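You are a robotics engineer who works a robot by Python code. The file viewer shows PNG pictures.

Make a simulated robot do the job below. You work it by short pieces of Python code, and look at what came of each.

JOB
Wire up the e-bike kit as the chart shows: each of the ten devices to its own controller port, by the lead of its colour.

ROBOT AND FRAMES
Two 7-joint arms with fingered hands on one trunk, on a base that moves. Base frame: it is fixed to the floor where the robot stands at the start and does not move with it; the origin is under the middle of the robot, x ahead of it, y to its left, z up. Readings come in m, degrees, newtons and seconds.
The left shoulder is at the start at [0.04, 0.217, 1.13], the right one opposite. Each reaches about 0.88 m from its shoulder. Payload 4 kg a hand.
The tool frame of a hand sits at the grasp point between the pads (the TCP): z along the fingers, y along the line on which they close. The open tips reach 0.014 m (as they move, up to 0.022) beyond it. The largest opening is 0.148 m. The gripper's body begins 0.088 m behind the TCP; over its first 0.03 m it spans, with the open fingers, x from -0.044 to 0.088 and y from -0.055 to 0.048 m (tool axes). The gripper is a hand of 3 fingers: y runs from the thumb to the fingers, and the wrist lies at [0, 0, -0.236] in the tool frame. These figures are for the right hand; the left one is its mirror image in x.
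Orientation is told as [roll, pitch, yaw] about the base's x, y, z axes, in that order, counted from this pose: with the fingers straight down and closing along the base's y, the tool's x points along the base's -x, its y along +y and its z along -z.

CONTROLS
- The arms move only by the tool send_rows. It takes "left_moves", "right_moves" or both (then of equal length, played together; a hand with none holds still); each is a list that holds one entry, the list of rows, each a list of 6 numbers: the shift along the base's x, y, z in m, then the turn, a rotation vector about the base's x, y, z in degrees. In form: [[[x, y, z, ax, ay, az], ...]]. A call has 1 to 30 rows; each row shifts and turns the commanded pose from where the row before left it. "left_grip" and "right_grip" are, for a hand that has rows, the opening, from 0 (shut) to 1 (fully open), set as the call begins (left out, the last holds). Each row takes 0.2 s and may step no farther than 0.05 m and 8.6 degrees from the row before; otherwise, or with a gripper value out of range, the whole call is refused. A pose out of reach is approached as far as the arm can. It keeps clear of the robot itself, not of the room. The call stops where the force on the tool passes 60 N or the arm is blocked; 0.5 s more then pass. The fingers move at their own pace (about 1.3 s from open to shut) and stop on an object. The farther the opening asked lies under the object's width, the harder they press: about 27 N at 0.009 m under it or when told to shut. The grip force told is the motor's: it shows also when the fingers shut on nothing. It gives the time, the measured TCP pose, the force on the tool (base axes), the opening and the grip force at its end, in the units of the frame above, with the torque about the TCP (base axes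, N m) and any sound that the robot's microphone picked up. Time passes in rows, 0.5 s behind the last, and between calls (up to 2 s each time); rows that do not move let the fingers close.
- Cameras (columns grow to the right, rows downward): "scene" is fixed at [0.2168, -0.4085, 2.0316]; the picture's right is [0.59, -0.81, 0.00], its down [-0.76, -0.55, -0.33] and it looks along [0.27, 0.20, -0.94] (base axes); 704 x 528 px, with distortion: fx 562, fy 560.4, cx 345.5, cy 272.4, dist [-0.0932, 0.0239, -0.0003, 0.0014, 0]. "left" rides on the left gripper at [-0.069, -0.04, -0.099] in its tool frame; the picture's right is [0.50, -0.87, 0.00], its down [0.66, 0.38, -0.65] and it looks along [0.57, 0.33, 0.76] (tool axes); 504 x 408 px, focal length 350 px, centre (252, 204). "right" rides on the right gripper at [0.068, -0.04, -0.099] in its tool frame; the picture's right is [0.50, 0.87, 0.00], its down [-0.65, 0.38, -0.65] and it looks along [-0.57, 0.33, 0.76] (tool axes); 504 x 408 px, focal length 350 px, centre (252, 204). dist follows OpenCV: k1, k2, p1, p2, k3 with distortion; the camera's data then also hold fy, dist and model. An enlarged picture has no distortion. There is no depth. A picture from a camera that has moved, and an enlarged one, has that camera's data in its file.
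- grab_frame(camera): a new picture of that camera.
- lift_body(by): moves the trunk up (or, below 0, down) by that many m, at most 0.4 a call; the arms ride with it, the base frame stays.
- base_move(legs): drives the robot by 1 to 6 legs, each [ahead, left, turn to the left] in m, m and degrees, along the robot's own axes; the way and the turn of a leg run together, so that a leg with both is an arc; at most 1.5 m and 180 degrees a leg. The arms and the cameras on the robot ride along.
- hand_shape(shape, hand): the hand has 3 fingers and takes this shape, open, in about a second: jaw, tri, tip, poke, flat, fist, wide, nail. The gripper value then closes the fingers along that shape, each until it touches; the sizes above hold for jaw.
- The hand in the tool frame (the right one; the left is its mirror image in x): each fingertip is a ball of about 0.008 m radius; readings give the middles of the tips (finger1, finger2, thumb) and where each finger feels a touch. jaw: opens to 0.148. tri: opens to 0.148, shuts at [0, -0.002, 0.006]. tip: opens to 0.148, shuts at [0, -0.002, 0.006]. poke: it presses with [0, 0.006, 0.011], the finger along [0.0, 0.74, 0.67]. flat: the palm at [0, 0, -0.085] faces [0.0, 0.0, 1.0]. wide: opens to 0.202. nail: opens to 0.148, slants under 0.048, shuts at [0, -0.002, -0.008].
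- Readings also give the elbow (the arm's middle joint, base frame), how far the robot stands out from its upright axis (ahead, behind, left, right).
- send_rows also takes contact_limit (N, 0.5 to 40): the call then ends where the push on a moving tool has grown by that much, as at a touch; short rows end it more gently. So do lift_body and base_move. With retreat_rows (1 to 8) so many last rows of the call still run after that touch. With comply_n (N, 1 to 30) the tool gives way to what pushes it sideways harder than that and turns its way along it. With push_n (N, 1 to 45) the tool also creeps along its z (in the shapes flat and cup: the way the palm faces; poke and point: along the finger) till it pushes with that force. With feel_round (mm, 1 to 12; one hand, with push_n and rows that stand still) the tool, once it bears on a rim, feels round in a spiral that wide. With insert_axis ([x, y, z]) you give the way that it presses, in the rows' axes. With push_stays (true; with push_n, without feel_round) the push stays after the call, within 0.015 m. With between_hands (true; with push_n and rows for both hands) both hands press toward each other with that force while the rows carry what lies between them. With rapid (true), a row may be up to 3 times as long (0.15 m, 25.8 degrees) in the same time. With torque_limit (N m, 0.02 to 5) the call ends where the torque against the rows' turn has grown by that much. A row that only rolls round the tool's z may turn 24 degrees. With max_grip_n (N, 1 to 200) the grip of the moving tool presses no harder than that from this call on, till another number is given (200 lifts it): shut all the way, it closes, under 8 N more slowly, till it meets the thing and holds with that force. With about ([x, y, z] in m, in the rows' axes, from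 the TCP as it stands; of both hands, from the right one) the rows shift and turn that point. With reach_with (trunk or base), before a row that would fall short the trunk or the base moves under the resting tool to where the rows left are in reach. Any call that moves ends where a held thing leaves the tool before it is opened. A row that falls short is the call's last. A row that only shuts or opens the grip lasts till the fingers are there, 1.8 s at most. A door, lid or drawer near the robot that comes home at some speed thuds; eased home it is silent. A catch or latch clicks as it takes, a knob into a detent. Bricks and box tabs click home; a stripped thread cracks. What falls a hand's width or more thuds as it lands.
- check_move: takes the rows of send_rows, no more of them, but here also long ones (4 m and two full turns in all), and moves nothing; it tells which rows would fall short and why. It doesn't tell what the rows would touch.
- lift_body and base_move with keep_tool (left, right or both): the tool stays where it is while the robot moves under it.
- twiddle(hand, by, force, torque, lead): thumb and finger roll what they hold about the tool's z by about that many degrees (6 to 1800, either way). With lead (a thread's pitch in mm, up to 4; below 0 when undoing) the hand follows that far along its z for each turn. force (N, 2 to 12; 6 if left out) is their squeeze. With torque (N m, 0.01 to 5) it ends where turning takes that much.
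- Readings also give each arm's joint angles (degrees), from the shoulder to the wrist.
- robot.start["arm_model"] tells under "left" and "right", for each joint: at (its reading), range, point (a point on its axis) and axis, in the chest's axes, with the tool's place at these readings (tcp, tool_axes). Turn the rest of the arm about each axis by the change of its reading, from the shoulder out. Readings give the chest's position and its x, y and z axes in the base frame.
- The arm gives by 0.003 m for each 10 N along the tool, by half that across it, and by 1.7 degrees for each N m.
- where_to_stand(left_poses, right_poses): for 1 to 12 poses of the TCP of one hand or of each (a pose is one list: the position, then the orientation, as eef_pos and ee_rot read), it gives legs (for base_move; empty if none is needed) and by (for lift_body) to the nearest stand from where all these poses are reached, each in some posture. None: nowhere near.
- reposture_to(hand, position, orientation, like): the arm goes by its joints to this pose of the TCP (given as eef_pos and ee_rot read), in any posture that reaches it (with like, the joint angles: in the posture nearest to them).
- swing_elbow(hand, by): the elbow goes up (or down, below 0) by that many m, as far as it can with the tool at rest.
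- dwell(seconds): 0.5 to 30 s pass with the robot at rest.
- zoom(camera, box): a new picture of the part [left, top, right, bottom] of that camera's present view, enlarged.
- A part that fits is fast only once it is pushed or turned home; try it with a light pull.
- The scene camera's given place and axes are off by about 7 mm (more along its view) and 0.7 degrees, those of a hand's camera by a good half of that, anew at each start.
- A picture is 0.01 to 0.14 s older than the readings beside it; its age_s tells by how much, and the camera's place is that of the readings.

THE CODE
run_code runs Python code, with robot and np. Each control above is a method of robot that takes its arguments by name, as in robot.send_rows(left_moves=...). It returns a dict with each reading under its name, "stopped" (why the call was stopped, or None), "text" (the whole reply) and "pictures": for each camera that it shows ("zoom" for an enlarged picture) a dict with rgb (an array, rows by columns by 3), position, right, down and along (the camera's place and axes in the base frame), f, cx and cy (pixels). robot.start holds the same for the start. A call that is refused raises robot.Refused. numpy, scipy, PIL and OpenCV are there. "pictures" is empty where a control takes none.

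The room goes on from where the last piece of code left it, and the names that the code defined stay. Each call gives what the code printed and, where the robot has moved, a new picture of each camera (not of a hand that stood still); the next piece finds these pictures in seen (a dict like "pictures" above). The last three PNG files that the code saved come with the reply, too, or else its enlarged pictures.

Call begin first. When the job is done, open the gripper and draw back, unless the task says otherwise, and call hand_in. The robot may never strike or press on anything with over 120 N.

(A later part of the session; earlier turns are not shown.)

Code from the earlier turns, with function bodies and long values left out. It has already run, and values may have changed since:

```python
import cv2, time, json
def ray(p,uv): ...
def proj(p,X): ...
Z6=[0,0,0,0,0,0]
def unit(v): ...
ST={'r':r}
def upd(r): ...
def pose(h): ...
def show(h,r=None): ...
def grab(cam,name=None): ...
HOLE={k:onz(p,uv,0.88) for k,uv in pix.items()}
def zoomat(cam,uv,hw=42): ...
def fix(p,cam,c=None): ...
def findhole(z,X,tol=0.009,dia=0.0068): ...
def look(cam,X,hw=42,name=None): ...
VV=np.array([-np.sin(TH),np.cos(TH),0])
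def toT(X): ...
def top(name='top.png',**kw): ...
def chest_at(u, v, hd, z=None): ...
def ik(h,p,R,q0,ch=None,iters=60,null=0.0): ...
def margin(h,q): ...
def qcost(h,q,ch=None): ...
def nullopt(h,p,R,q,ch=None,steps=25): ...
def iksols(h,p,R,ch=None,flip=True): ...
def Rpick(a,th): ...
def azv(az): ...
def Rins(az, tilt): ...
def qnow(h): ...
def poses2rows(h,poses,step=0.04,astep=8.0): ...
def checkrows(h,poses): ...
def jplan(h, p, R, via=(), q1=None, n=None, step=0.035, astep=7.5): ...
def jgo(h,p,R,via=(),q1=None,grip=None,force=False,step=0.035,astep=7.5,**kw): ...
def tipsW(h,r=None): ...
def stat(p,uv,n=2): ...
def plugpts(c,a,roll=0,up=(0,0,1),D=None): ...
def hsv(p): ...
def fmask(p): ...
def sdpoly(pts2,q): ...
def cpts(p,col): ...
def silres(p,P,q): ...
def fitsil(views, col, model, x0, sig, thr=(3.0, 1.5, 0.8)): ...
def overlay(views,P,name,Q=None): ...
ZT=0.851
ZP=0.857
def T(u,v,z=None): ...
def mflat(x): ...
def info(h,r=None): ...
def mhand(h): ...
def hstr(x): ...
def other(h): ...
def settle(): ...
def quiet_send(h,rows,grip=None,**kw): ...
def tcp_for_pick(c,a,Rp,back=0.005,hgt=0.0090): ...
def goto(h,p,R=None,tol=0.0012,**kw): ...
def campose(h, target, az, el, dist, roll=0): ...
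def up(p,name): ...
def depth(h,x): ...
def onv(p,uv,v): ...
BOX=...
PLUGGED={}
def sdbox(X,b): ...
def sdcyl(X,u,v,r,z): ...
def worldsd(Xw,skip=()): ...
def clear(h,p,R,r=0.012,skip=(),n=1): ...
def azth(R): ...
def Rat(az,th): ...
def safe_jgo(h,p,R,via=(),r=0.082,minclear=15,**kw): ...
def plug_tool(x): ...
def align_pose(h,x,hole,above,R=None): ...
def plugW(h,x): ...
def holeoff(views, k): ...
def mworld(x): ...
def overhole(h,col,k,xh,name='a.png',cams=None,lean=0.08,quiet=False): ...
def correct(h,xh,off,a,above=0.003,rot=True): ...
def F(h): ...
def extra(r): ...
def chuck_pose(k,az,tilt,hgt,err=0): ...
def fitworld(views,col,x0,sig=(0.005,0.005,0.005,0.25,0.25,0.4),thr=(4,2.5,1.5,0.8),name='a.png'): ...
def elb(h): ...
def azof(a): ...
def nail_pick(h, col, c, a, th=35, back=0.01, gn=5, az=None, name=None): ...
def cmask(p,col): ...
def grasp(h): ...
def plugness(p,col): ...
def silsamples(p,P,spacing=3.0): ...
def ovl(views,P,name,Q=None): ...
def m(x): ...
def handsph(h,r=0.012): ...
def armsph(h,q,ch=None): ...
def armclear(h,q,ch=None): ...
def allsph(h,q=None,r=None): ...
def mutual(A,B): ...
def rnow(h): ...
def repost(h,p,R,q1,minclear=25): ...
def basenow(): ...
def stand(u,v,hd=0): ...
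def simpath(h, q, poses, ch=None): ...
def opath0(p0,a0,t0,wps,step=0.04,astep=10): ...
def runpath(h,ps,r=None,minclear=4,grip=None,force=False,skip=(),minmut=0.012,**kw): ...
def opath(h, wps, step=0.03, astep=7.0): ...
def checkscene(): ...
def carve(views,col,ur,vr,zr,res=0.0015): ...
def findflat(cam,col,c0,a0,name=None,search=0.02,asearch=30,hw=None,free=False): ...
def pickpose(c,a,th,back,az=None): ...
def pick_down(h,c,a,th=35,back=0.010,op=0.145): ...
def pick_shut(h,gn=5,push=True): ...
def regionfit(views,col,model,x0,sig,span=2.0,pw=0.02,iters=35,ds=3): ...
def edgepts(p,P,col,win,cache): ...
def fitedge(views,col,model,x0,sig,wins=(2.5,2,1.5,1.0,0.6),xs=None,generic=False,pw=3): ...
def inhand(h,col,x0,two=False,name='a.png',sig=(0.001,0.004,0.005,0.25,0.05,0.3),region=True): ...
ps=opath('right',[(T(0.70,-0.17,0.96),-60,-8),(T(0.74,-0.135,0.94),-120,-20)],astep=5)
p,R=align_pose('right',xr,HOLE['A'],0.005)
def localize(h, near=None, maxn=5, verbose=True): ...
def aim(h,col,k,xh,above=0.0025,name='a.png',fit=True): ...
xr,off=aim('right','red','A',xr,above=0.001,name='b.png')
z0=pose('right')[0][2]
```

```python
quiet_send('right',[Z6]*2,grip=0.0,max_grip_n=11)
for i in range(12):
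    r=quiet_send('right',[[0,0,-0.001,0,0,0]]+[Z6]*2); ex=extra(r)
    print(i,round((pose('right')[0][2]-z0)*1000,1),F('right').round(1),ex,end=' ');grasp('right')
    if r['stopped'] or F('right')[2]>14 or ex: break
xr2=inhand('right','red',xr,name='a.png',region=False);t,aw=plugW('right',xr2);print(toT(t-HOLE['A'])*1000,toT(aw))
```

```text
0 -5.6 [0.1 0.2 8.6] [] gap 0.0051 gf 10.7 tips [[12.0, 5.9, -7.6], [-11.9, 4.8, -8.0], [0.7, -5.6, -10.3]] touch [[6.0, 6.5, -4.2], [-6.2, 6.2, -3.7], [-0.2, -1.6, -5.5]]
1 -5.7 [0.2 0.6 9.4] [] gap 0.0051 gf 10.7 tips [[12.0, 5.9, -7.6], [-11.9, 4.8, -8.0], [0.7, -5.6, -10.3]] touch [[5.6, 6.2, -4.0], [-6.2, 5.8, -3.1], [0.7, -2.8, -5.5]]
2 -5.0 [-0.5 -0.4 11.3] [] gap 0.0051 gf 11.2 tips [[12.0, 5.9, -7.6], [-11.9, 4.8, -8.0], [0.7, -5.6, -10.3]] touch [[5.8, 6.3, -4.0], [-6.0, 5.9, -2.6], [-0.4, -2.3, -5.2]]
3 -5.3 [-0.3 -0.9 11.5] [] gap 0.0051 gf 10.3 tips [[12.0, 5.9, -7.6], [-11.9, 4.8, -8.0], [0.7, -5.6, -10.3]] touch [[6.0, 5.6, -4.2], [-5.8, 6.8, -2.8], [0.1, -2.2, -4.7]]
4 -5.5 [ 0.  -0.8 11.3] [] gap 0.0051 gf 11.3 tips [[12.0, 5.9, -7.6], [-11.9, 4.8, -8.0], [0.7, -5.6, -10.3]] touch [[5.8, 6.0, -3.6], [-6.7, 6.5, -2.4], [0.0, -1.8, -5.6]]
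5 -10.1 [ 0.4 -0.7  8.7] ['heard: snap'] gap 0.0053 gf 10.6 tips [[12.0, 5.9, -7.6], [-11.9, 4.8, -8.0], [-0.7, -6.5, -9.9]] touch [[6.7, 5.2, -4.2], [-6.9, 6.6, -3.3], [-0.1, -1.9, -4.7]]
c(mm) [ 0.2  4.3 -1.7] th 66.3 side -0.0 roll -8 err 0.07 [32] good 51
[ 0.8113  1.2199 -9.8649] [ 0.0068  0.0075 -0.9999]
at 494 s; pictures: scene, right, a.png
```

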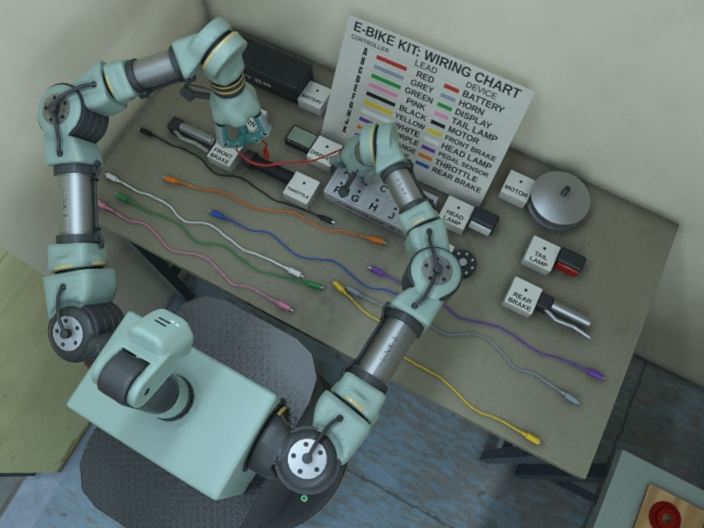

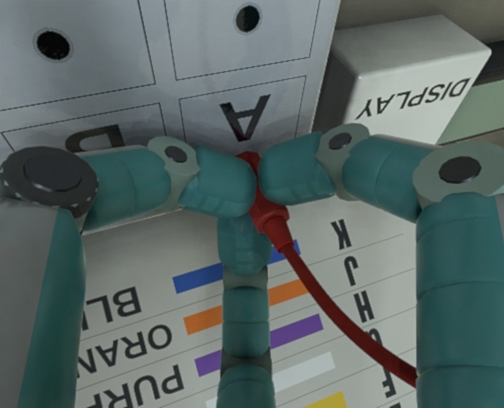

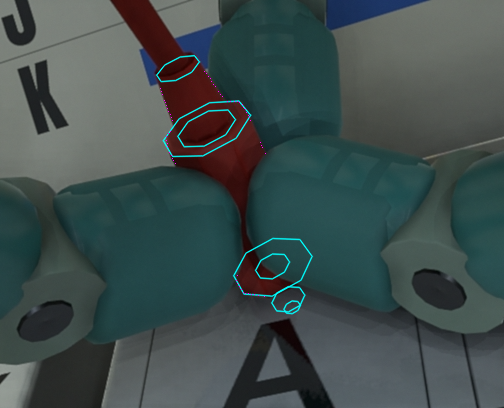

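```python
def tug(h,lim=2.5):
    z0=pose(h)[0][2]
    for i in range(10):
        r=quiet_send(h,[[0,0,0.001,0,0,0]]+[Z6]*2); f=F(h)[2]
        if f<-lim or r['stopped'] or extra(r): break
    print('pull',round(f,1),'N after',i+1,'mm',extra(r)); quiet_send(h,[[0,0,-0.001,0,0,0]]); return f
def release(h,op=0.16,rise=0.028,side=0.045):
    quiet_send(h,[Z6]*4,grip=op)
    p,R=pose(h); d=-R[:,1]; d=unit([d[0],d[1],0])
    r=quiet_send(h,[[0,0,rise/5,0,0,0]]*5+[[float(v) for v in np.r_[d*side/5+[0,0,0.003],0,0,0]]]*5,contact_limit=4)
    print('released',extra(r),F(h).round(1))
tug('right');release('right')
PLUGGED['A']='red'
print(runpath('right',opath('right',[(T(0.64,-0.27,1.02),-120,-15)])));show('right')
up(grab('right'),'a.png')
```

```text
pull -3.1 N after 7 mm []
released [] [0.5 0.2 0.5]
True
right pos [0.6709, -0.1787, 1.018] rot [15.4, -0.1, -22.2] F [-0.08, -0.2, 0.19] gap 0.0238 gf 0.0 q [103.3, 32.0, -88.0, 92.8, -109.7, 99.7, 150.9] elb [0.517, -0.4829, 1.2041]
at 508 s; pictures: scene, right, a.png
```

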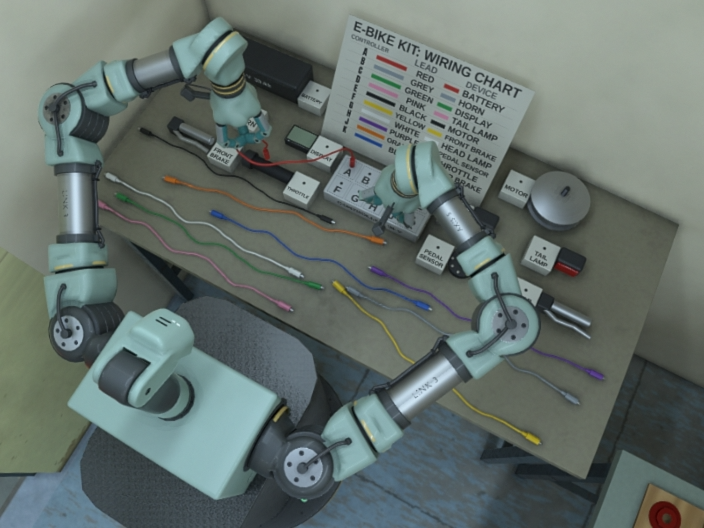

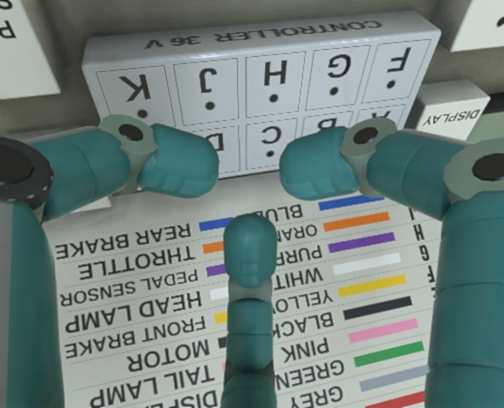

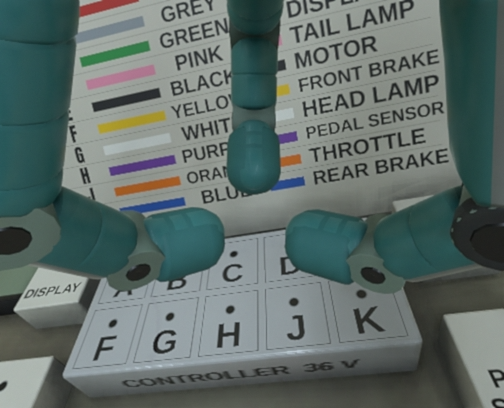

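```python
def sweep(h,pts,az,surf=None,press=1.5,th=0):
    # shut fingertips come down at pts[0] and slide along the points
    surf=ZT if surf is None else surf; R=Rat(az,th); off=R@np.array([0,0,-0.008])
    P=[T(u,v,surf+0.009)-off for u,v in pts]
    if ST['r'][h+'_finger_gap']>0.004: quiet_send(h,[Z6]*5,grip=0.0,max_grip_n=4)
    if not runpath(h,opath(h,[(P[0]+[0,0,0.06],az,th),(P[0]+[0,0,0.012],az,th)]),minclear=2): return False
    r=quiet_send(h,[[0,0,-0.002,0,0,0]]*4+[[0,0,-0.001,0,0,0]]*9,contact_limit=press); tz=(tipsW(h)[:,2].min()-surf)*1000
    print('sweep down',bool(r['stopped']),round(tz,1))
    quiet_send(h,[[0,0,0.0012,0,0,0]])
    for a_,b_ in zip(P[:-1],P[1:]):
        n=int(np.ceil(np.linalg.norm(b_-a_)/0.005)); r=quiet_send(h,[[float(v) for v in np.r_[(b_-a_)/n,0,0,0]]]*n,contact_limit=4)
        if r['stopped']: print(r['stopped']); break
    d=-unit(P[-1]-P[-2])*0.004
    quiet_send(h,[[float(d[0]),float(d[1]),0.002,0,0,0]]+[[0,0,0.015,0,0,0]]*4); return True
print(runpath('right',opath('right',[(T(0.57,-0.24,0.98),-40,0)])))
sweep('right',[(0.556,-0.195),(0.508,-0.195)],-40)
print(runpath('right',opath('right',[(T(0.55,-0.47,1.05),40,10)]),grip=0.3));show('right')
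top(ur=(0.33,0.9),vr=(-0.5,0.2),res=0.0008);
```

```text
True
sweep down True 6.2
True
right pos [0.6119, -0.3865, 1.0477] rot [-9.9, -0.3, 138.0] F [0.1, 0.08, -0.38] gap 0.0463 gf 0.0 q [126.0, 58.4, -109.4, 108.1, -102.6, 103.4, -25.2] elb [0.3987, -0.6252, 1.2488]
at 529 s; pictures: scene, right, top.png
```

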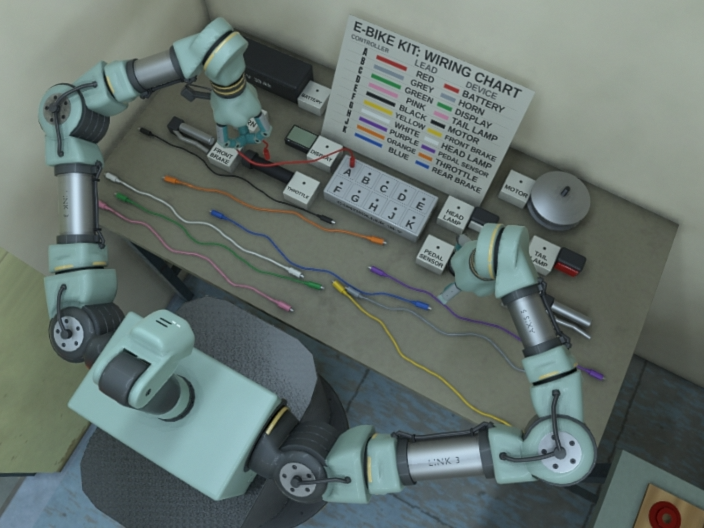

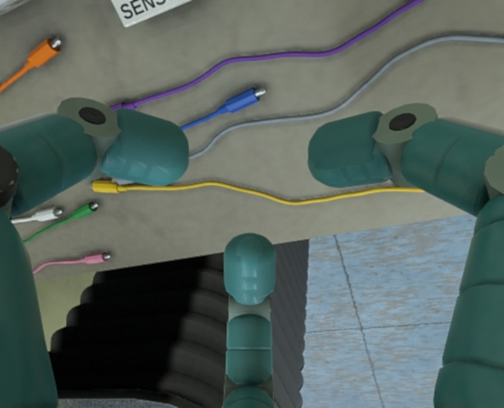

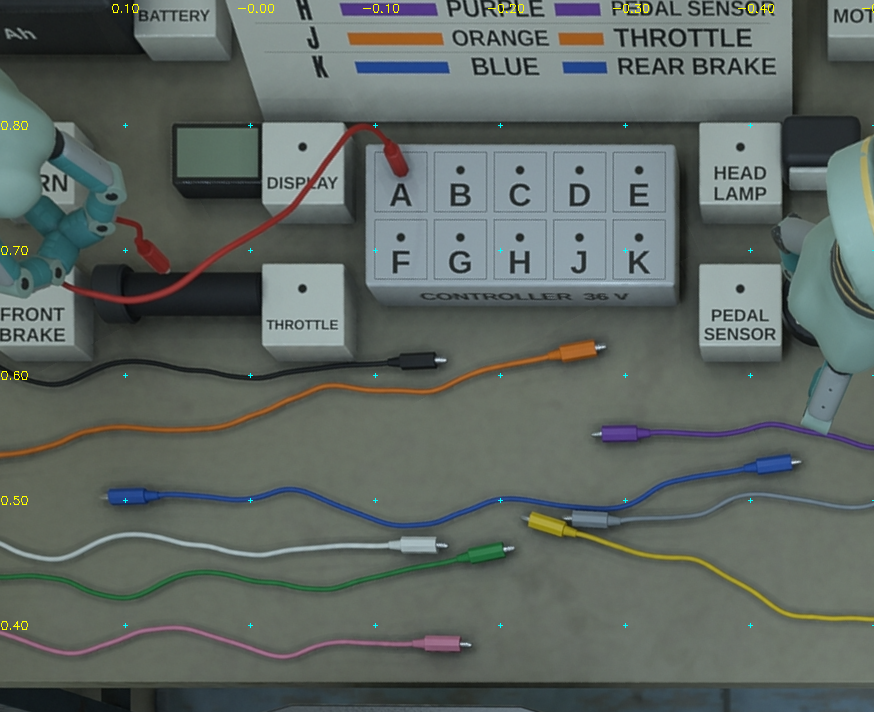

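```python
print(runpath('left',opath('left',[(T(0.65,-0.06,1.09),45,-5)])))
upd(robot.lift_body(by=0.11));settle();show('left');print(F('left'))
print(runpath('left',opath('left',[(T(0.66,-0.08,1.20),-30,0)],astep=5)))
print(runpath('left',opath('left',[(T(0.56,-0.13,1.13),-30,0),(T(0.545,-0.14,1.05),-30,0)],step=0.015)));show('left')
upd(robot.dwell(seconds=2))
pl=fix(grab('left'),'left')
szz=look('scene',T(0.58,-0.17,0.95),75,'a.png')
g=carve([pl,szz],'red',(0.48,0.62),(-0.27,-0.15),(0.86,1.0),0.002)
k=g[:,2]<g[:,2].min()+0.015; low=g[k].mean(0);print(low,g[k].std(0))
```

```text
True
left pos [0.6516, 0.0324, 1.1998] rot [5.0, -0.1, 143.0] F [-0.17, -0.23, -0.21] gap 0.0 gf 6.7 q [111.6, 19.7, -91.4, 67.8, -114.1, 128.3, 50.4] elb [0.4361, 0.208, 1.3687]
[-0.2004 -0.2041 -0.21  ]
True
True
left pos [0.5586, -0.0614, 1.0496] rot [0.2, 0.2, 67.8] F [-0.29, 0.04, 0.09] gap 0.0 gf 7.0 q [98.7, 18.4, -92.1, 103.3, -116.1, 107.5, 20.6] elb [0.4623, 0.2023, 1.2912]
[ 0.5573 -0.1812  0.914 ] [0.0041 0.0025 0.0036]
at 545 s; pictures: scene, right, left, a.png
```

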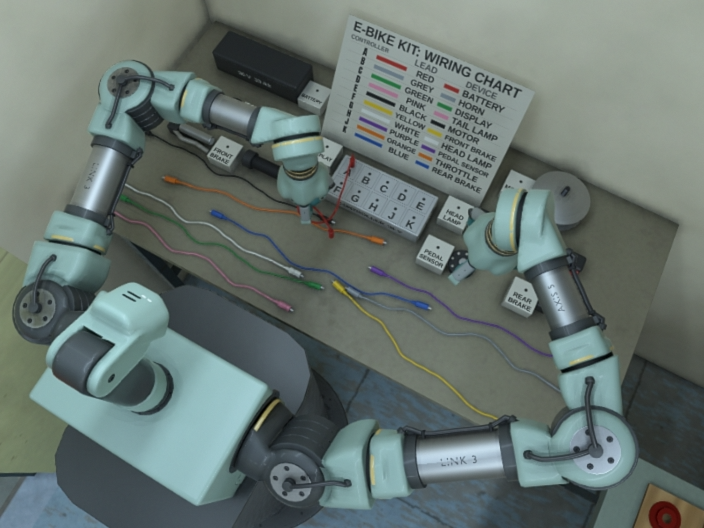

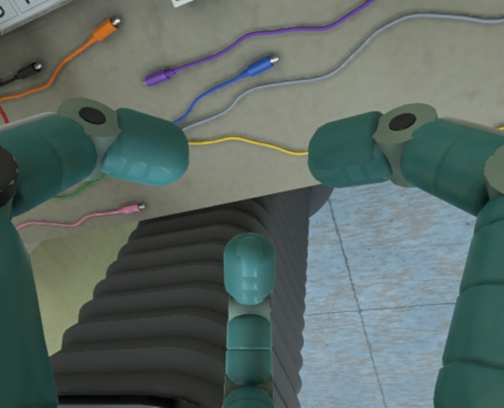

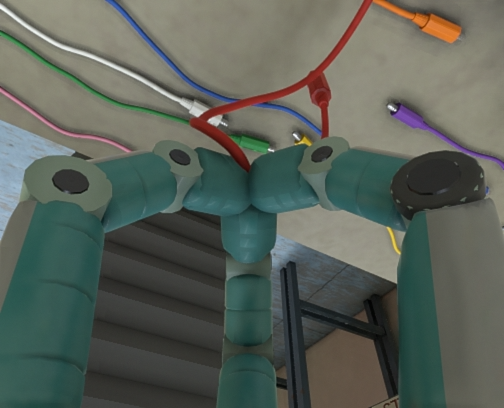

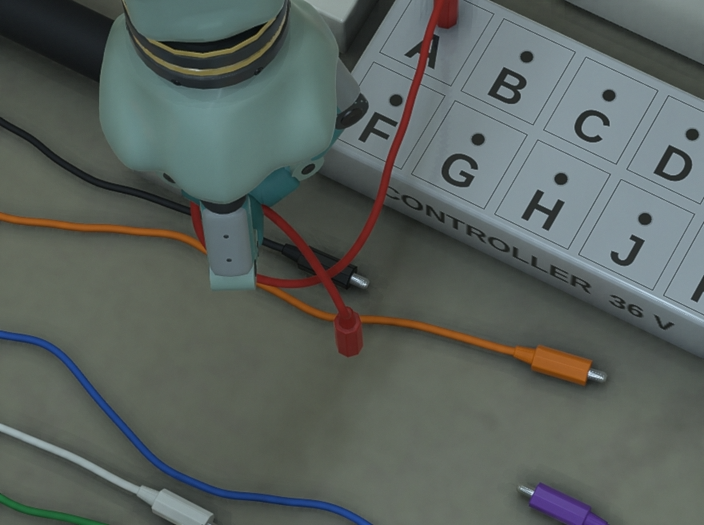

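```python
print(runpath('left',opath('left',[(T(0.528,-0.15,1.03),-30,0),(T(0.528,-0.145,0.995),-30,0),(T(0.53,-0.09,0.95),-25,0),(T(0.535,-0.05,0.90),-20,0),(T(0.54,-0.035,0.868),-15,0)],step=0.01),minclear=3));show('left')
look('scene',T(0.58,-0.13,0.88),75,'a.png')
quiet_send('left',[Z6]*5,grip=0.2)
quiet_send('left',[[0,0,0.015,0,0,0]]*5)
settle()
c,a=findflat('scene','red',T(0.545,-0.17,ZP),-VV,'b.png',search=0.025,asearch=40)[:2]
```

```text
True
left pos [0.5398, 0.0406, 0.8674] rot [-0.3, -0.2, 83.5] F [0.08, 0.03, 0.72] gap 0.0 gf 7.0 q [79.0, 32.9, -99.9, 108.6, -132.5, 93.4, 36.1] elb [0.4143, 0.2865, 1.1692]
red score 2/30 T [ 0.54   -0.1481] ang -130.0 pitch 0.0 roll 0 err 0.00 [0] moved [-8. 21.]
at 555 s; pictures: scene, left, a.png, b.png
```

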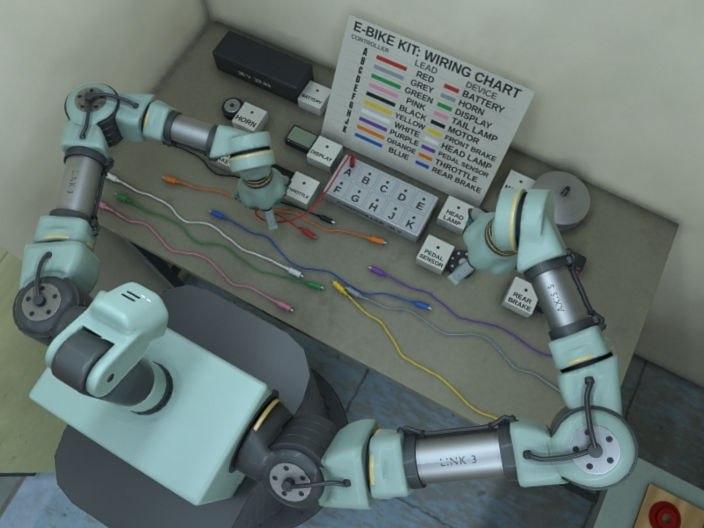

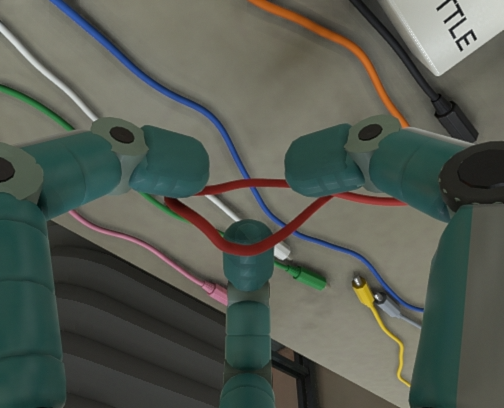

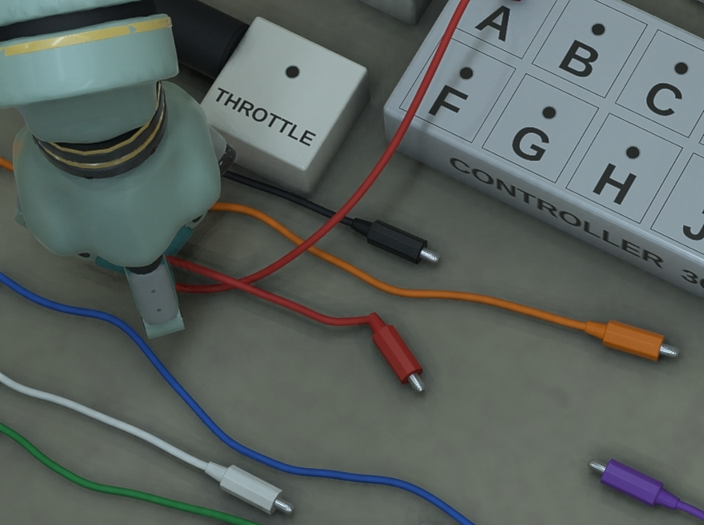

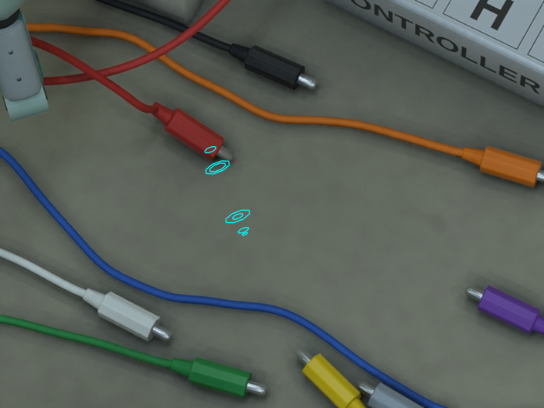

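```python
quiet_send('left',[[0,0,-0.011,0,0,0]]*4)
quiet_send('left',[Z6]*6,grip=0.7)
p=pose('left')[0]
quiet_send('left',[[0,0,0.012,0,0,0]]*7);settle();show('left')
```

```text
left pos [0.5399, 0.0397, 0.9838] rot [-0.3, -0.2, 83.5] F [0.17, 0.08, 0.0] gap 0.1001 gf 0.0 q [91.8, 34.3, -95.2, 113.3, -123.1, 103.3, 32.6] elb [0.4165, 0.2937, 1.2417]
at 560 s; pictures: scene, left
```

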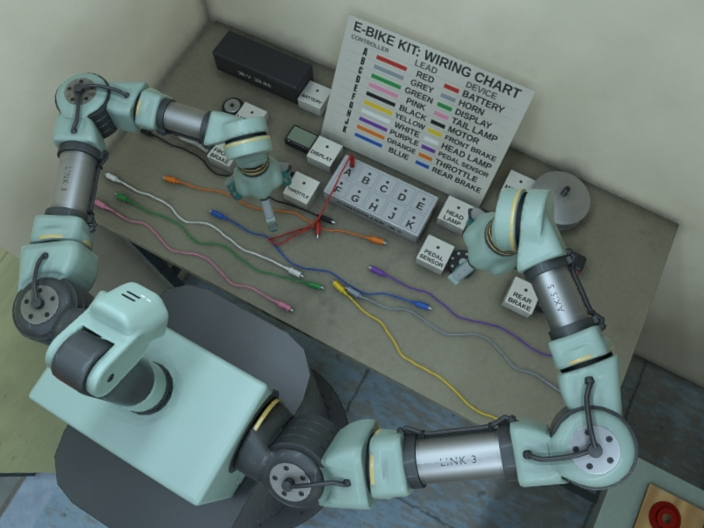

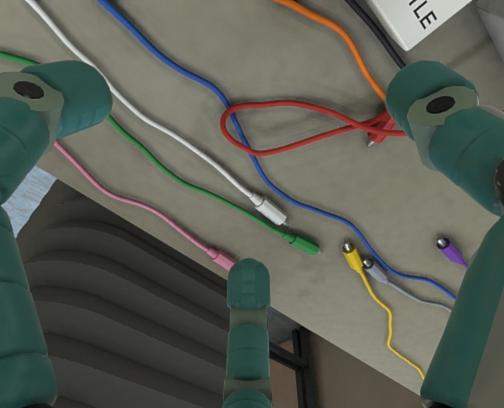

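```python
print(runpath('left',opath('left',[(T(0.55,0.06,1.02),20,-10)]),grip=1.0));show('left')
look('scene',T(0.57,-0.12,0.88),60,'a.png');up(look('left',T(0.55,-0.12,0.87),100),'b.png')
```

```text
True
left pos [0.5339, 0.1361, 1.0199] rot [9.9, 0.0, 117.7] F [0.12, -0.18, 0.34] gap 0.148 gf 0.0 q [93.9, 46.5, -92.2, 104.1, -114.4, 112.2, 41.3] elb [0.3611, 0.3499, 1.2545]
at 563 s; pictures: scene, left, a.png, b.png
```

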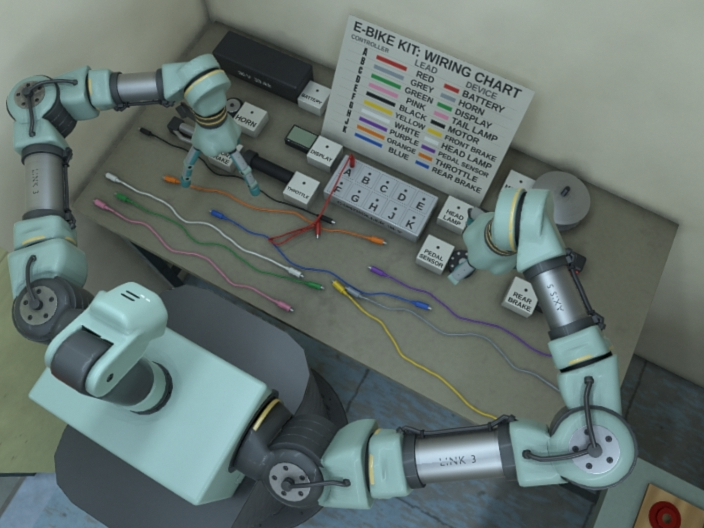

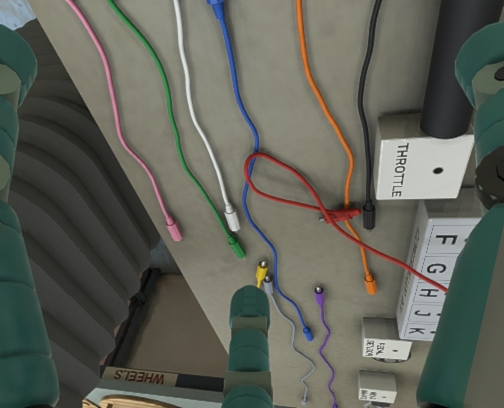

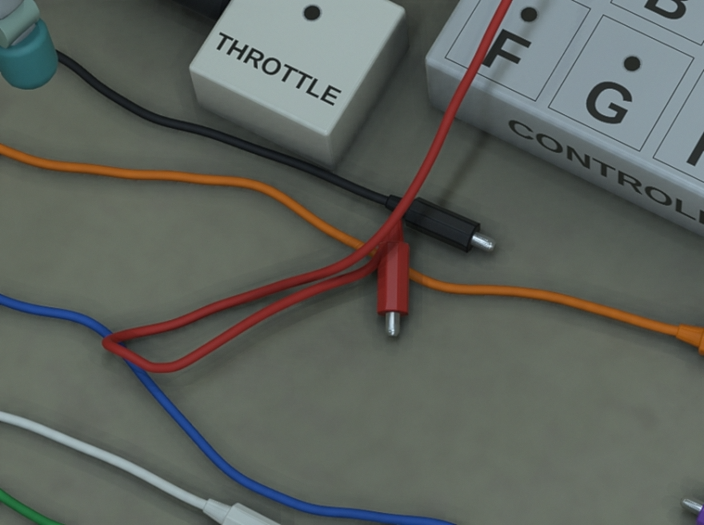

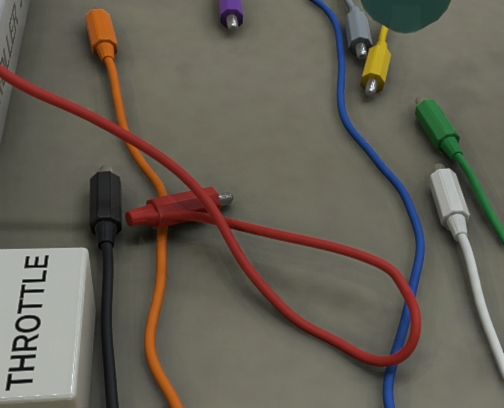

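```python
def clusters(g,link=0.004):
    from scipy.sparse.csgraph import connected_components
    from scipy.spatial import cKDTree
    t=cKDTree(g); n,l=connected_components(t.sparse_distance_matrix(t,link)>0,directed=False); return [g[l==i] for i in range(n) if (l==i).sum()>2]
v1=look('scene',T(0.57,-0.12,0.88),60);v2=look('left',T(0.55,-0.12,0.87),110)
print(runpath('right',opath('right',[(T(0.50,-0.33,1.03),-20,-5)]),grip=1.0))
v3=look('right',T(0.55,-0.12,0.87),120);up(v3,'a.png')
g=carve([v1,v2,v3],'red',(0.46,0.68),(-0.20,0.0),(0.852,0.95),0.0015)
for v in np.arange(-0.03,-0.17,-0.01):
    k=np.abs(g[:,1]-v)<0.0012
    if k.sum()>2: print(round(v,3),[s.mean(0)[[0,2]].round(3).tolist() for s in clusters(g[k])])
```

```text
True
-0.05 [[0.504, 0.86]]
-0.06 [[0.497, 0.876], [0.52, 0.854]]
-0.07 [[0.497, 0.873], [0.533, 0.854]]
-0.08 [[0.504, 0.875], [0.543, 0.856]]
-0.09 [[0.521, 0.875], [0.551, 0.86]]
-0.1 [[0.542, 0.872], [0.558, 0.865]]
-0.11 [[0.562, 0.87]]
-0.12 [[0.58, 0.867]]
-0.13 [[0.578, 0.861], [0.613, 0.906]]
-0.14 [[0.572, 0.861]]
at 566 s; pictures: scene, right, a.png
```

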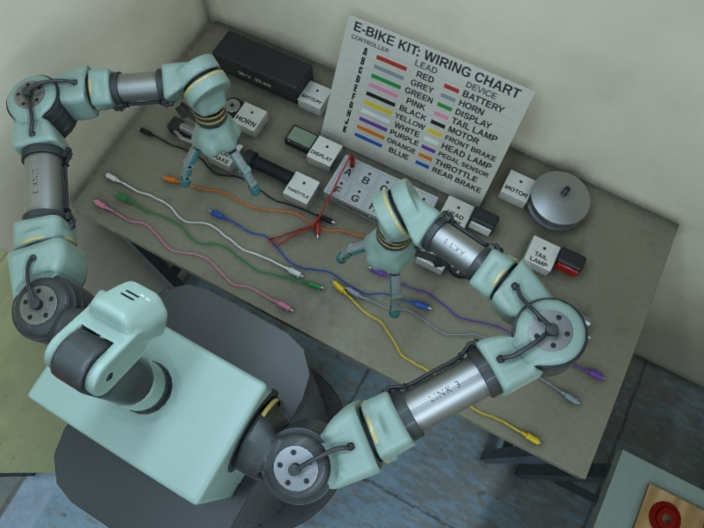

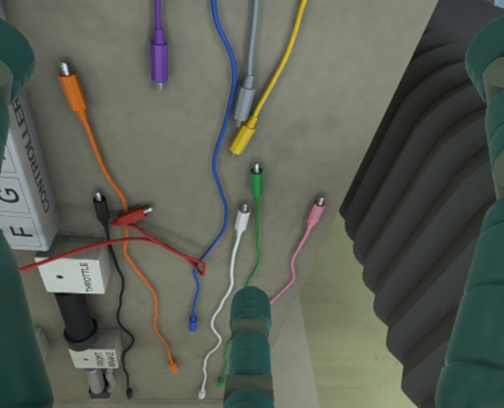

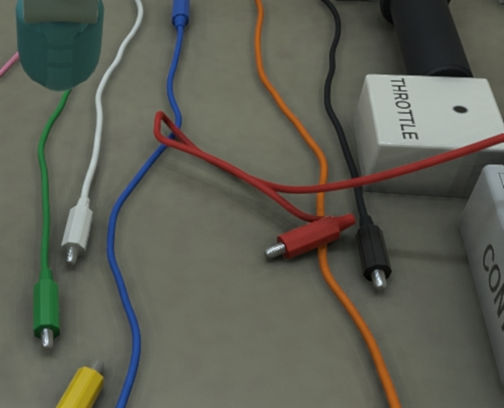

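```python
print(runpath('right',opath('right',[(T(0.55,-0.50,1.05),0,-15)])))
quiet_send('left',[Z6]*5,grip=0.17)
R=Rat(55,0); pc=T(0.513,-0.0855,0.875); pg=pc+[0,0,0.002]-R@np.array([0,-0.001,-0.008])
print(runpath('left',opath('left',[(pg+[0,0,0.06],55,0),(pg,55,0)],step=0.015),minclear=2));show('left')
up(look('left',pc,110),'a.png')
r=quiet_send('left',[Z6]*9,grip=0.0,max_grip_n=7);grasp('left')
print(runpath('left',opath('left',[(T(0.49,-0.10,0.90),35,0),(T(0.47,-0.13,0.96),-10,0),(T(0.49,-0.17,1.03),-55,0)],step=0.01,astep=4)));show('left')
upd(robot.dwell(seconds=1.5))
up(look('right',T(0.5,-0.17,0.96),150),'b.png')
```

```text
True
True
left pos [0.5198, -0.0163, 0.8677] rot [-0.2, -0.2, 153.2] F [-0.08, -0.26, -0.34] gap 0.0254 gf 0.1 q [71.8, 26.4, -91.0, 111.0, -142.4, 106.0, 107.3] elb [0.4257, 0.2474, 1.1295]
gap 0.0 gf 6.8 tips [[-7.4, 4.3, -6.8], [6.8, 3.5, -7.2], [0.0, -7.9, -7.5]] touch []
True
left pos [0.5098, -0.0988, 1.0303] rot [0.2, 0.3, 43.0] F [-0.43, 0.29, -0.38] gap 0.0 gf 6.9 q [100.5, 14.2, -95.9, 111.5, -112.5, 100.1, 10.9] elb [0.4665, 0.1773, 1.299]
at 587 s; pictures: scene, right, left, a.png, b.png
```

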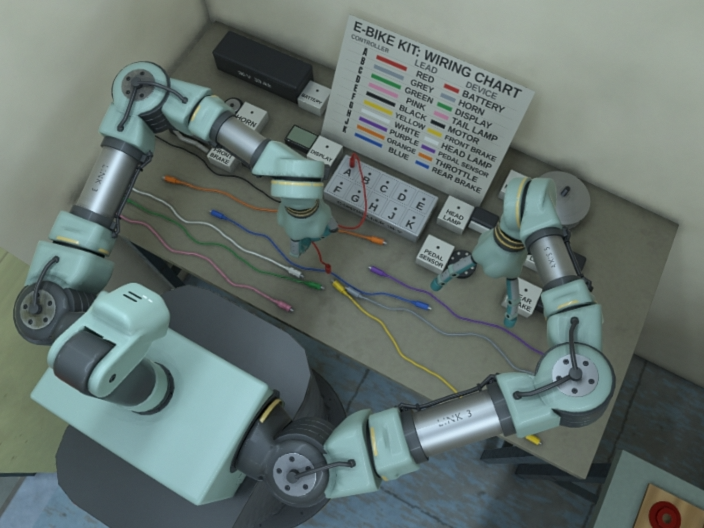

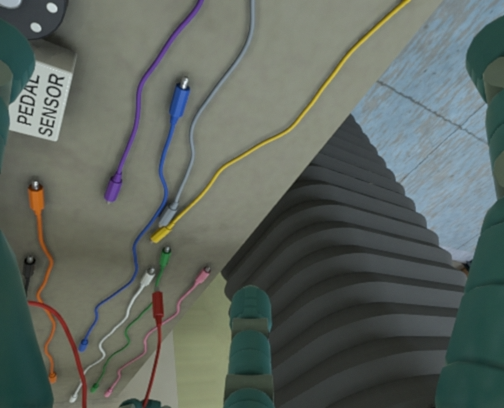

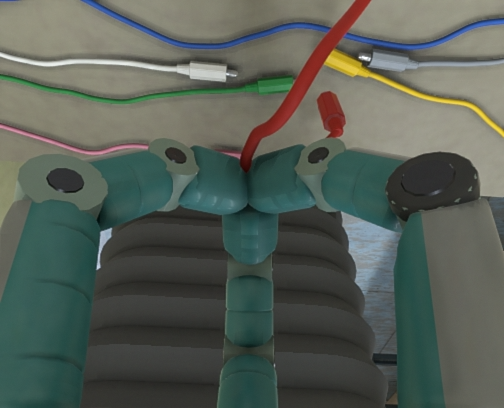

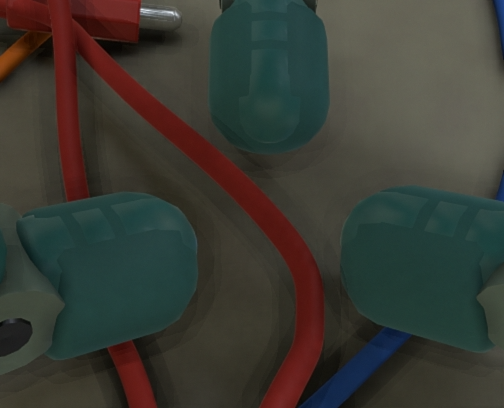

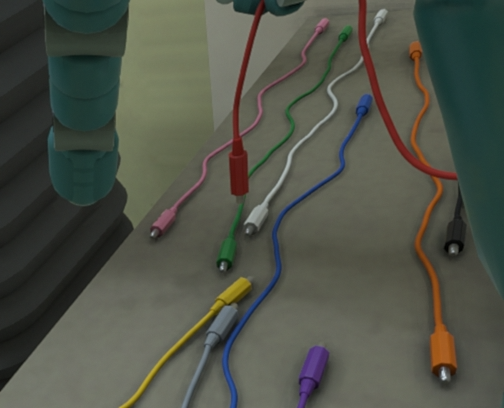

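```python
def stand(u,v,hd=0,keep=None):
    x,y,h0=ST['r']['robot x, y, heading']; d=T(u,v,0)-[x,y,0]; c_,s_=np.cos(np.radians(h0)),np.sin(np.radians(h0))
    legs=[]; tr=[float(d[0]*c_+d[1]*s_),float(-d[0]*s_+d[1]*c_),0.0]; dh=float(hd+8-h0)
    if np.hypot(*tr[:2])>0.004: legs.append(tr)
    if abs(dh)>0.8: legs.append([0.0,0.0,dh])
    if legs:
        r=upd(robot.base_move(legs=legs,**({'keep_tool':keep} if keep else {})))
        if r['stopped']: print('BASE STOPPED',r['stopped'])
    settle(); print('base',np.round(basenow(),3))
v1=look('right',T(0.48,-0.21,0.93),80);v2=look('scene',T(0.48,-0.21,0.93),58)
g=carve([v1,v2],'red',(0.42,0.53),(-0.27,-0.16),(0.87,0.96),0.0015)
k=g[:,2]<g[:,2].min()+0.015; low=g[k].mean(0);print(low,g[k].std(0),g[:,2].min())
offp=low-toT(pose('left')[0]); offp[2]=g[:,2].min()-0.009-pose('left')[0][2]; print(offp)
stand(0.02,-0.33,keep='left');show('left')
```

```text
[ 0.48   -0.2144  0.9305] [0.0032 0.004  0.0038] 0.9209999999999982
[-0.0111 -0.0458 -0.1183]
base [ 0.022 -0.326 -0.6  ]
left pos [0.5118, -0.0989, 1.0293] rot [0.3, 0.3, 42.9] F [0.08, -0.31, -0.14] gap 0.0 gf 7.0 q [103.8, 37.0, -103.1, 108.3, -111.1, 98.7, -15.4] elb [0.352, 0.1316, 1.3018]
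at 592 s; pictures: scene, right, 1201_zoom.png, 1203_zoom.png
```

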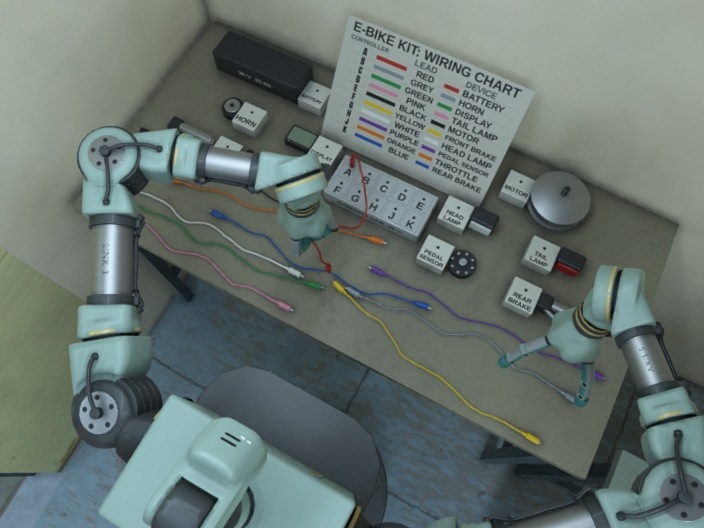

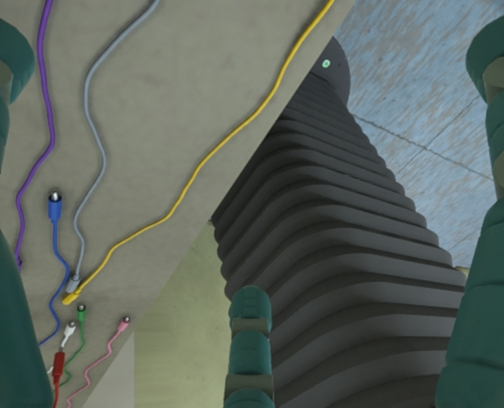

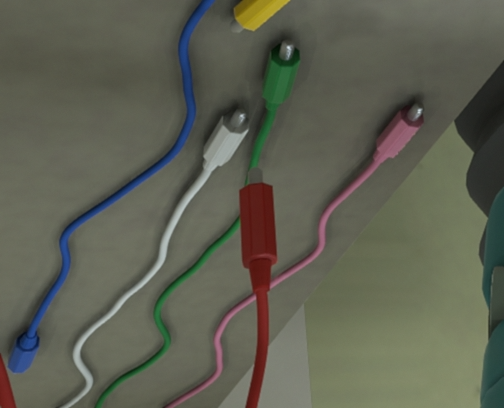

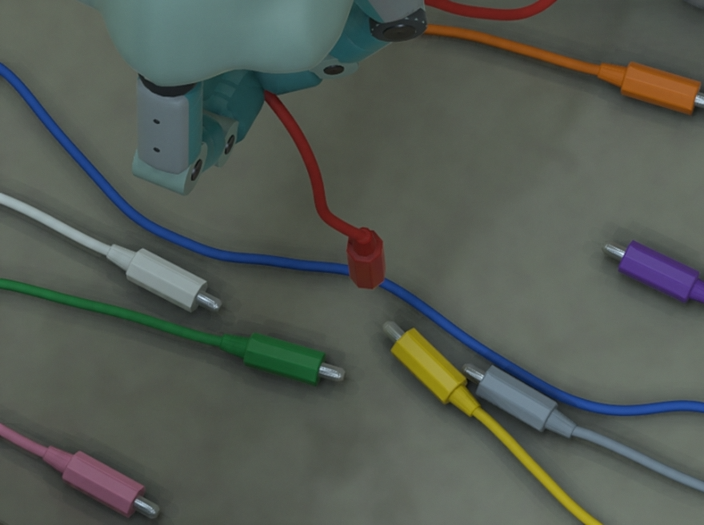

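```python
import inspect
show('left'); show('right')
```

```text
Z (cam, box, name)
ray (p, uv)
onz (p, uv, z)
proj (p, X)
tri (obs)
rpy2R (e)
R2rpy (R)
RV (v)
rv (R)
unit (v)
upd (r)
pose (h)
rows_between (p0, Ra, p1, Rb, step=0.03, astep=7.0, nmin=1)
send (h, rows, grip=None, **kw)
go (h, p, R=None, step=0.03, astep=7.0, grip=None, **kw)
chk (h, wps)
show (h, r=None)
grab (cam, name=None)
snap (h, tag)
zoomat (cam, uv, hw=42)
findhole (z, X, tol=0.009, dia=0.0068)
collect (cam, names=None, hw=60, tol=0.012, verbose=True)
least_squares (fun, x0, jac='2-point', bounds=(-inf, inf), method='trf', ftol=1e-08, xtol=1e-08, gtol=1e-08, x_scale=None, loss='linear', f_scale=1.0, diff_step=None, tr_solver=None, tr_options=None, jac_sparsity=None, max_nfev=None, verbose=0, args=(), kwargs=None, callback=None, workers=None)
fix (p, cam, c=None)
bundle (verbose=True)
pnp (vid, rotfree=True)
look (cam, X, hw=42, name=None)
plugpts (c, a, roll=0, up=(0, 0, 1), D=None)
redmask (z)
hulldist (pts2, q)
contour (z)
res (x)
drawplug (z, P, name=None, img=None, col=(0, 255, 255))
chest (r=None)
fk (h, q, ch=None)
T (u, v, z=None)
toT (X)
projN (p, X)
ortho (ps, ur=(0.33, 1.01), vr=(-0.9, 0.46), z=0.85, res=0.001, name=None, grid=0.1)
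top (name='top.png', **kw)
chest_at (u, v, hd, z=None)
ik (h, p, R, q0, ch=None, iters=60, null=0.0)
margin (h, q)
qcost (h, q, ch=None)
nullopt (h, p, R, q, ch=None, steps=25)
iksols (h, p, R, ch=None, flip=True)
Rpick (a, th)
azv (az)
Rins (az, tilt)
qnow (h)
poses2rows (h, poses, step=0.04, astep=8.0)
checkrows (h, poses)
jplan (h, p, R, via=(), q1=None, n=None, step=0.035, astep=7.5)
jgo (h, p, R, via=(), q1=None, grip=None, force=False, step=0.035, astep=7.5, **kw)
tcp_for_pick (c, a, Rp, back=0.005, hgt=0.009)
tipsW (h, r=None)
stat (p, uv, n=2)
hsv (p)
cmask (p, col)
fmask (p)
sdpoly (pts2, q)
cpts (p, col)
silres (p, P, q)
fitsil (views, col, model, x0, sig, thr=(3.0, 1.5, 0.8))
overlay (views, P, name, Q=None)
m (x)
mflat (x)
info (h, r=None)
mhand (h)
hstr (x)
other (h)
inhand (h, col, x0, two=False, name='a.png', sig=(0.001, 0.004, 0.005, 0.25, 0.05, 0.3), region=True)
settle ()
findflat (cam, col, c0, a0, name=None, search=0.02, asearch=30, hw=None, free=False)
quiet_send (h, rows, grip=None, **kw)
goto (h, p, R=None, tol=0.0012, **kw)
campose (h, target, az, el, dist, roll=0)
up (p, name)
depth (h, x)
onv (p, uv, v)
sdbox (X, b)
sdcyl (X, u, v, r, z)
worldsd (Xw, skip=())
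handsph (h, r=0.012)
clear (h, p, R, r=0.012, skip=(), n=1)
azth (R)
Rat (az, th)
opath (h, wps, step=0.03, astep=7.0)
runpath (h, ps, r=None, minclear=4, grip=None, force=False, skip=(), minmut=0.012, **kw)
safe_jgo (h, p, R, via=(), r=0.082, minclear=15, **kw)
plug_tool (x)
align_pose (h, x, hole, above, R=None)
plugW (h, x)
holeoff (views, k)
mworld (x)
overhole (h, col, k, xh, name='a.png', cams=None, lean=0.08, quiet=False)
correct (h, xh, off, a, above=0.003, rot=True)
F (h)
extra (r)
chuck_pose (k, az, tilt, hgt, err=0)
fitworld (views, col, x0, sig=(0.005, 0.005, 0.005, 0.25, 0.25, 0.4), thr=(4, 2.5, 1.5, 0.8), name='a.png')
elb (h)
azof (a)
nail_pick (h, col, c, a, th=35, back=0.01, gn=5, az=None, name=None)
_cmask0 (p, col)
grasp (h)
map_coordinates (input, coordinates, output=None, order=3, mode='constant', cval=0.0, prefilter=True)
gaussian_filter1d (input, sigma, axis=-1, order=0, output=None, mode='reflect', cval=0.0, truncate=4.0, *, radius=None)
plugness (p, col)
silsamples (p, P, spacing=3.0)
edgepts (p, P, col, win, cache)
fitedge (views, col, model, x0, sig, wins=(2.5, 2, 1.5, 1.0, 0.6), xs=None, generic=False, pw=3)
ovl (views, P, name, Q=None)
armsph (h, q, ch=None)
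armclear (h, q, ch=None)
allsph (h, q=None, r=None)
mutual (A, B)
rnow (h)
repost (h, p, R, q1, minclear=25)
basenow ()
stand (u, v, hd=0, keep=None)
simpath (h, q, poses, ch=None)
opath0 (p0, a0, t0, wps, step=0.04, astep=10)
pickpose (c, a, th, back, az=None)
pick_shut (h, gn=5, push=True)
checkscene ()
carve (views, col, ur, vr, zr, res=0.0015)
differential_evolution (func, bounds, args=(), strategy='best1bin', maxiter=1000, popsize=15, tol=0.01, mutation=(0.5, 1), recombination=0.7, rng=None, callback=None, disp=False, polish=True, init='latinhypercube', atol=0, updating='immediate', workers=1, constraints=(), x0=None, *, integrality=None, vectorized=False, seed=None)
regionfit (views, col, model, x0, sig, span=2.0, pw=0.02, iters=35, ds=3)
localize (h, near=None, maxn=5, verbose=True)
aim (h, col, k, xh, above=0.0025, name='a.png', fit=True)
tug (h, lim=2.5)
release (h, op=0.16, rise=0.028, side=0.045)
sweep (h, pts, az, surf=None, press=1.5, th=0)
clusters (g, link=0.004)
left pos [0.5118, -0.0989, 1.0293] rot [0.3, 0.3, 42.9] F [0.08, -0.31, -0.14] gap 0.0 gf 7.0 q [103.8, 37.0, -103.1, 108.3, -111.1, 98.7, -15.4] elb [0.352, 0.1316, 1.3018]
right pos [0.566, -0.5956, 1.0511] rot [15.3, 0.0, 97.7] F [-0.2, -0.14, 0.14] gap 0.1472 gf 0.1 q [113.8, 49.3, -119.0, 91.7, -102.3, 111.6, -0.3] elb [0.4058, -0.7588, 1.3242]
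at 592 s; pictures: none, as the robot has not moved
```

```python
print(BOX); print(robot.start['text'][:1500])
top('top.png')
up(grab('scene'),'s.png')
```

```text
{'ctrl': (0.652, 0.763, -0.344, -0.104, 0.891), 'batt': (0.853, 0.937, 0.077, 0.328, 0.926), 'thr_g': (0.622, 0.662, -0.022, 0.115, 0.885), 'disp_g': (0.728, 0.778, -0.022, 0.047, 0.87), 'horn_g': (0.728, 0.778, 0.187, 0.235, 0.885), 'front_g': (0.6, 0.665, 0.187, 0.33, 0.885), 'head_g': (0.728, 0.78, -0.487, -0.425, 0.885), 'ped_g': (0.61, 0.675, -0.49, -0.425, 0.868), 'tail_g': (0.728, 0.78, -0.697, -0.635, 0.885), 'rear_g': (0.61, 0.665, -0.77, -0.635, 0.885), 'battery': (np.float64(0.8512175258929885), np.float64(0.9132175258929885), np.float64(0.015239253768088858), np.float64(0.07723925376808885), 0.885), 'horn': (np.float64(0.7213626179649058), np.float64(0.7833626179649058), np.float64(0.12531373222417408), np.float64(0.18731373222417408), 0.885), 'display': (np.float64(0.7211289118462751), np.float64(0.7831289118462752), np.float64(-0.08459286006172786), np.float64(-0.022592860061727872), 0.885), 'tail': (np.float64(0.7207884031368272), np.float64(0.7827884031368273), np.float64(-0.6346543301150305), np.float64(-0.5726543301150304), 0.885), 'motor': (np.float64(0.850827109203826), np.float64(0.912827109203826), np.float64(-0.5247150808652745), np.float64(-0.4627150808652746), 0.885), 'front': (np.float64(0.6114389408871805), np.float64(0.6734389408871806), np.float64(0.1254321939512152), np.float64(0.1874321939512152), 0.885), 'head': (np.float64(0.7209372276977122), np.float64(0.7829372276977122), np.float64(-0.4246433771716327), np.float64(-0.36264337717163275), 0.885), 'pedal': (np.float64(0.610926552301136), np.float64(0.6729265523011361), np.float64(-0.4245680210373034), np.float64(-0.36256802103730346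), 0.885), 'throttle': (np.float64(0.6111655329803849), np.float64(0.673165532980385), np.float64(-0.08451300687577852), np.float64(-0.02251300687577852), 0.885), 'rear': (np.float64(0.6108572308623637), np.float64(0.6728572308623637), np.float64(-0.6346190150305023), np.float64(-0.5726190150305023), 0.885)}
time_s: 0.0
left_eef_pos: [0.5046, 0.0778, 1.1232]
left_ee_rot: [-0.1, 0.2, -0.1]
left_force: [-0.4, 0.0, 0.5]
left_torque: [0.0, 0.01, -0.01]
left_finger_gap: 0.1476
left_gripper_force: 0.0
left_shape: jaw
left_fingertips: [[-0.0705, 0.0411, 0.0058], [0.0709, 0.0406, 0.0063], [0.0, -0.0819, 0.0061]]
left_joint angles: [120.9, 18.9, -97.0, 80.5, -103.4, 121.1, -69.7]
left_elbow: [0.3461, 0.3079, 1.3053]
right_eef_pos: [0.344, -0.2937, 1.0921]
right_ee_rot: [0.1, 0.0, 0.0]
right_force: [-0.7, 0.1, -0.5]
right_torque: [0.03, 0.03, 0.0]
right_finger_gap: 0.148
right_gripper_force: 0.0
right_shape: jaw
right_fingertips: [[0.0706, 0.0413, 0.0064], [-0.0701, 0.0404, 0.0059], [0.0, -0.082, 0.006]]
right_joint angles: [109.6, 60.2, -71.4, 122.9, -121.6, 148.9, 99.6]
right_elbow: [0.2323, -0.5189, 1.2073]
trunk travel left (down, up): [-0.3, 0.206]
robot x, y, heading: [0.001, 0.0039, -0.2]
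stands out: [0.599, 0.276, 0.375, 0.592]
chest position: [0.0039, -0.0015, 1.1294]
chest axes: [[1.0, 0.0, -0.0042], [0.0, 1.0, 0.0011], [0.0042, -0.0011, 1.0]]
at 593 s; pictures: top.png, s.png
```

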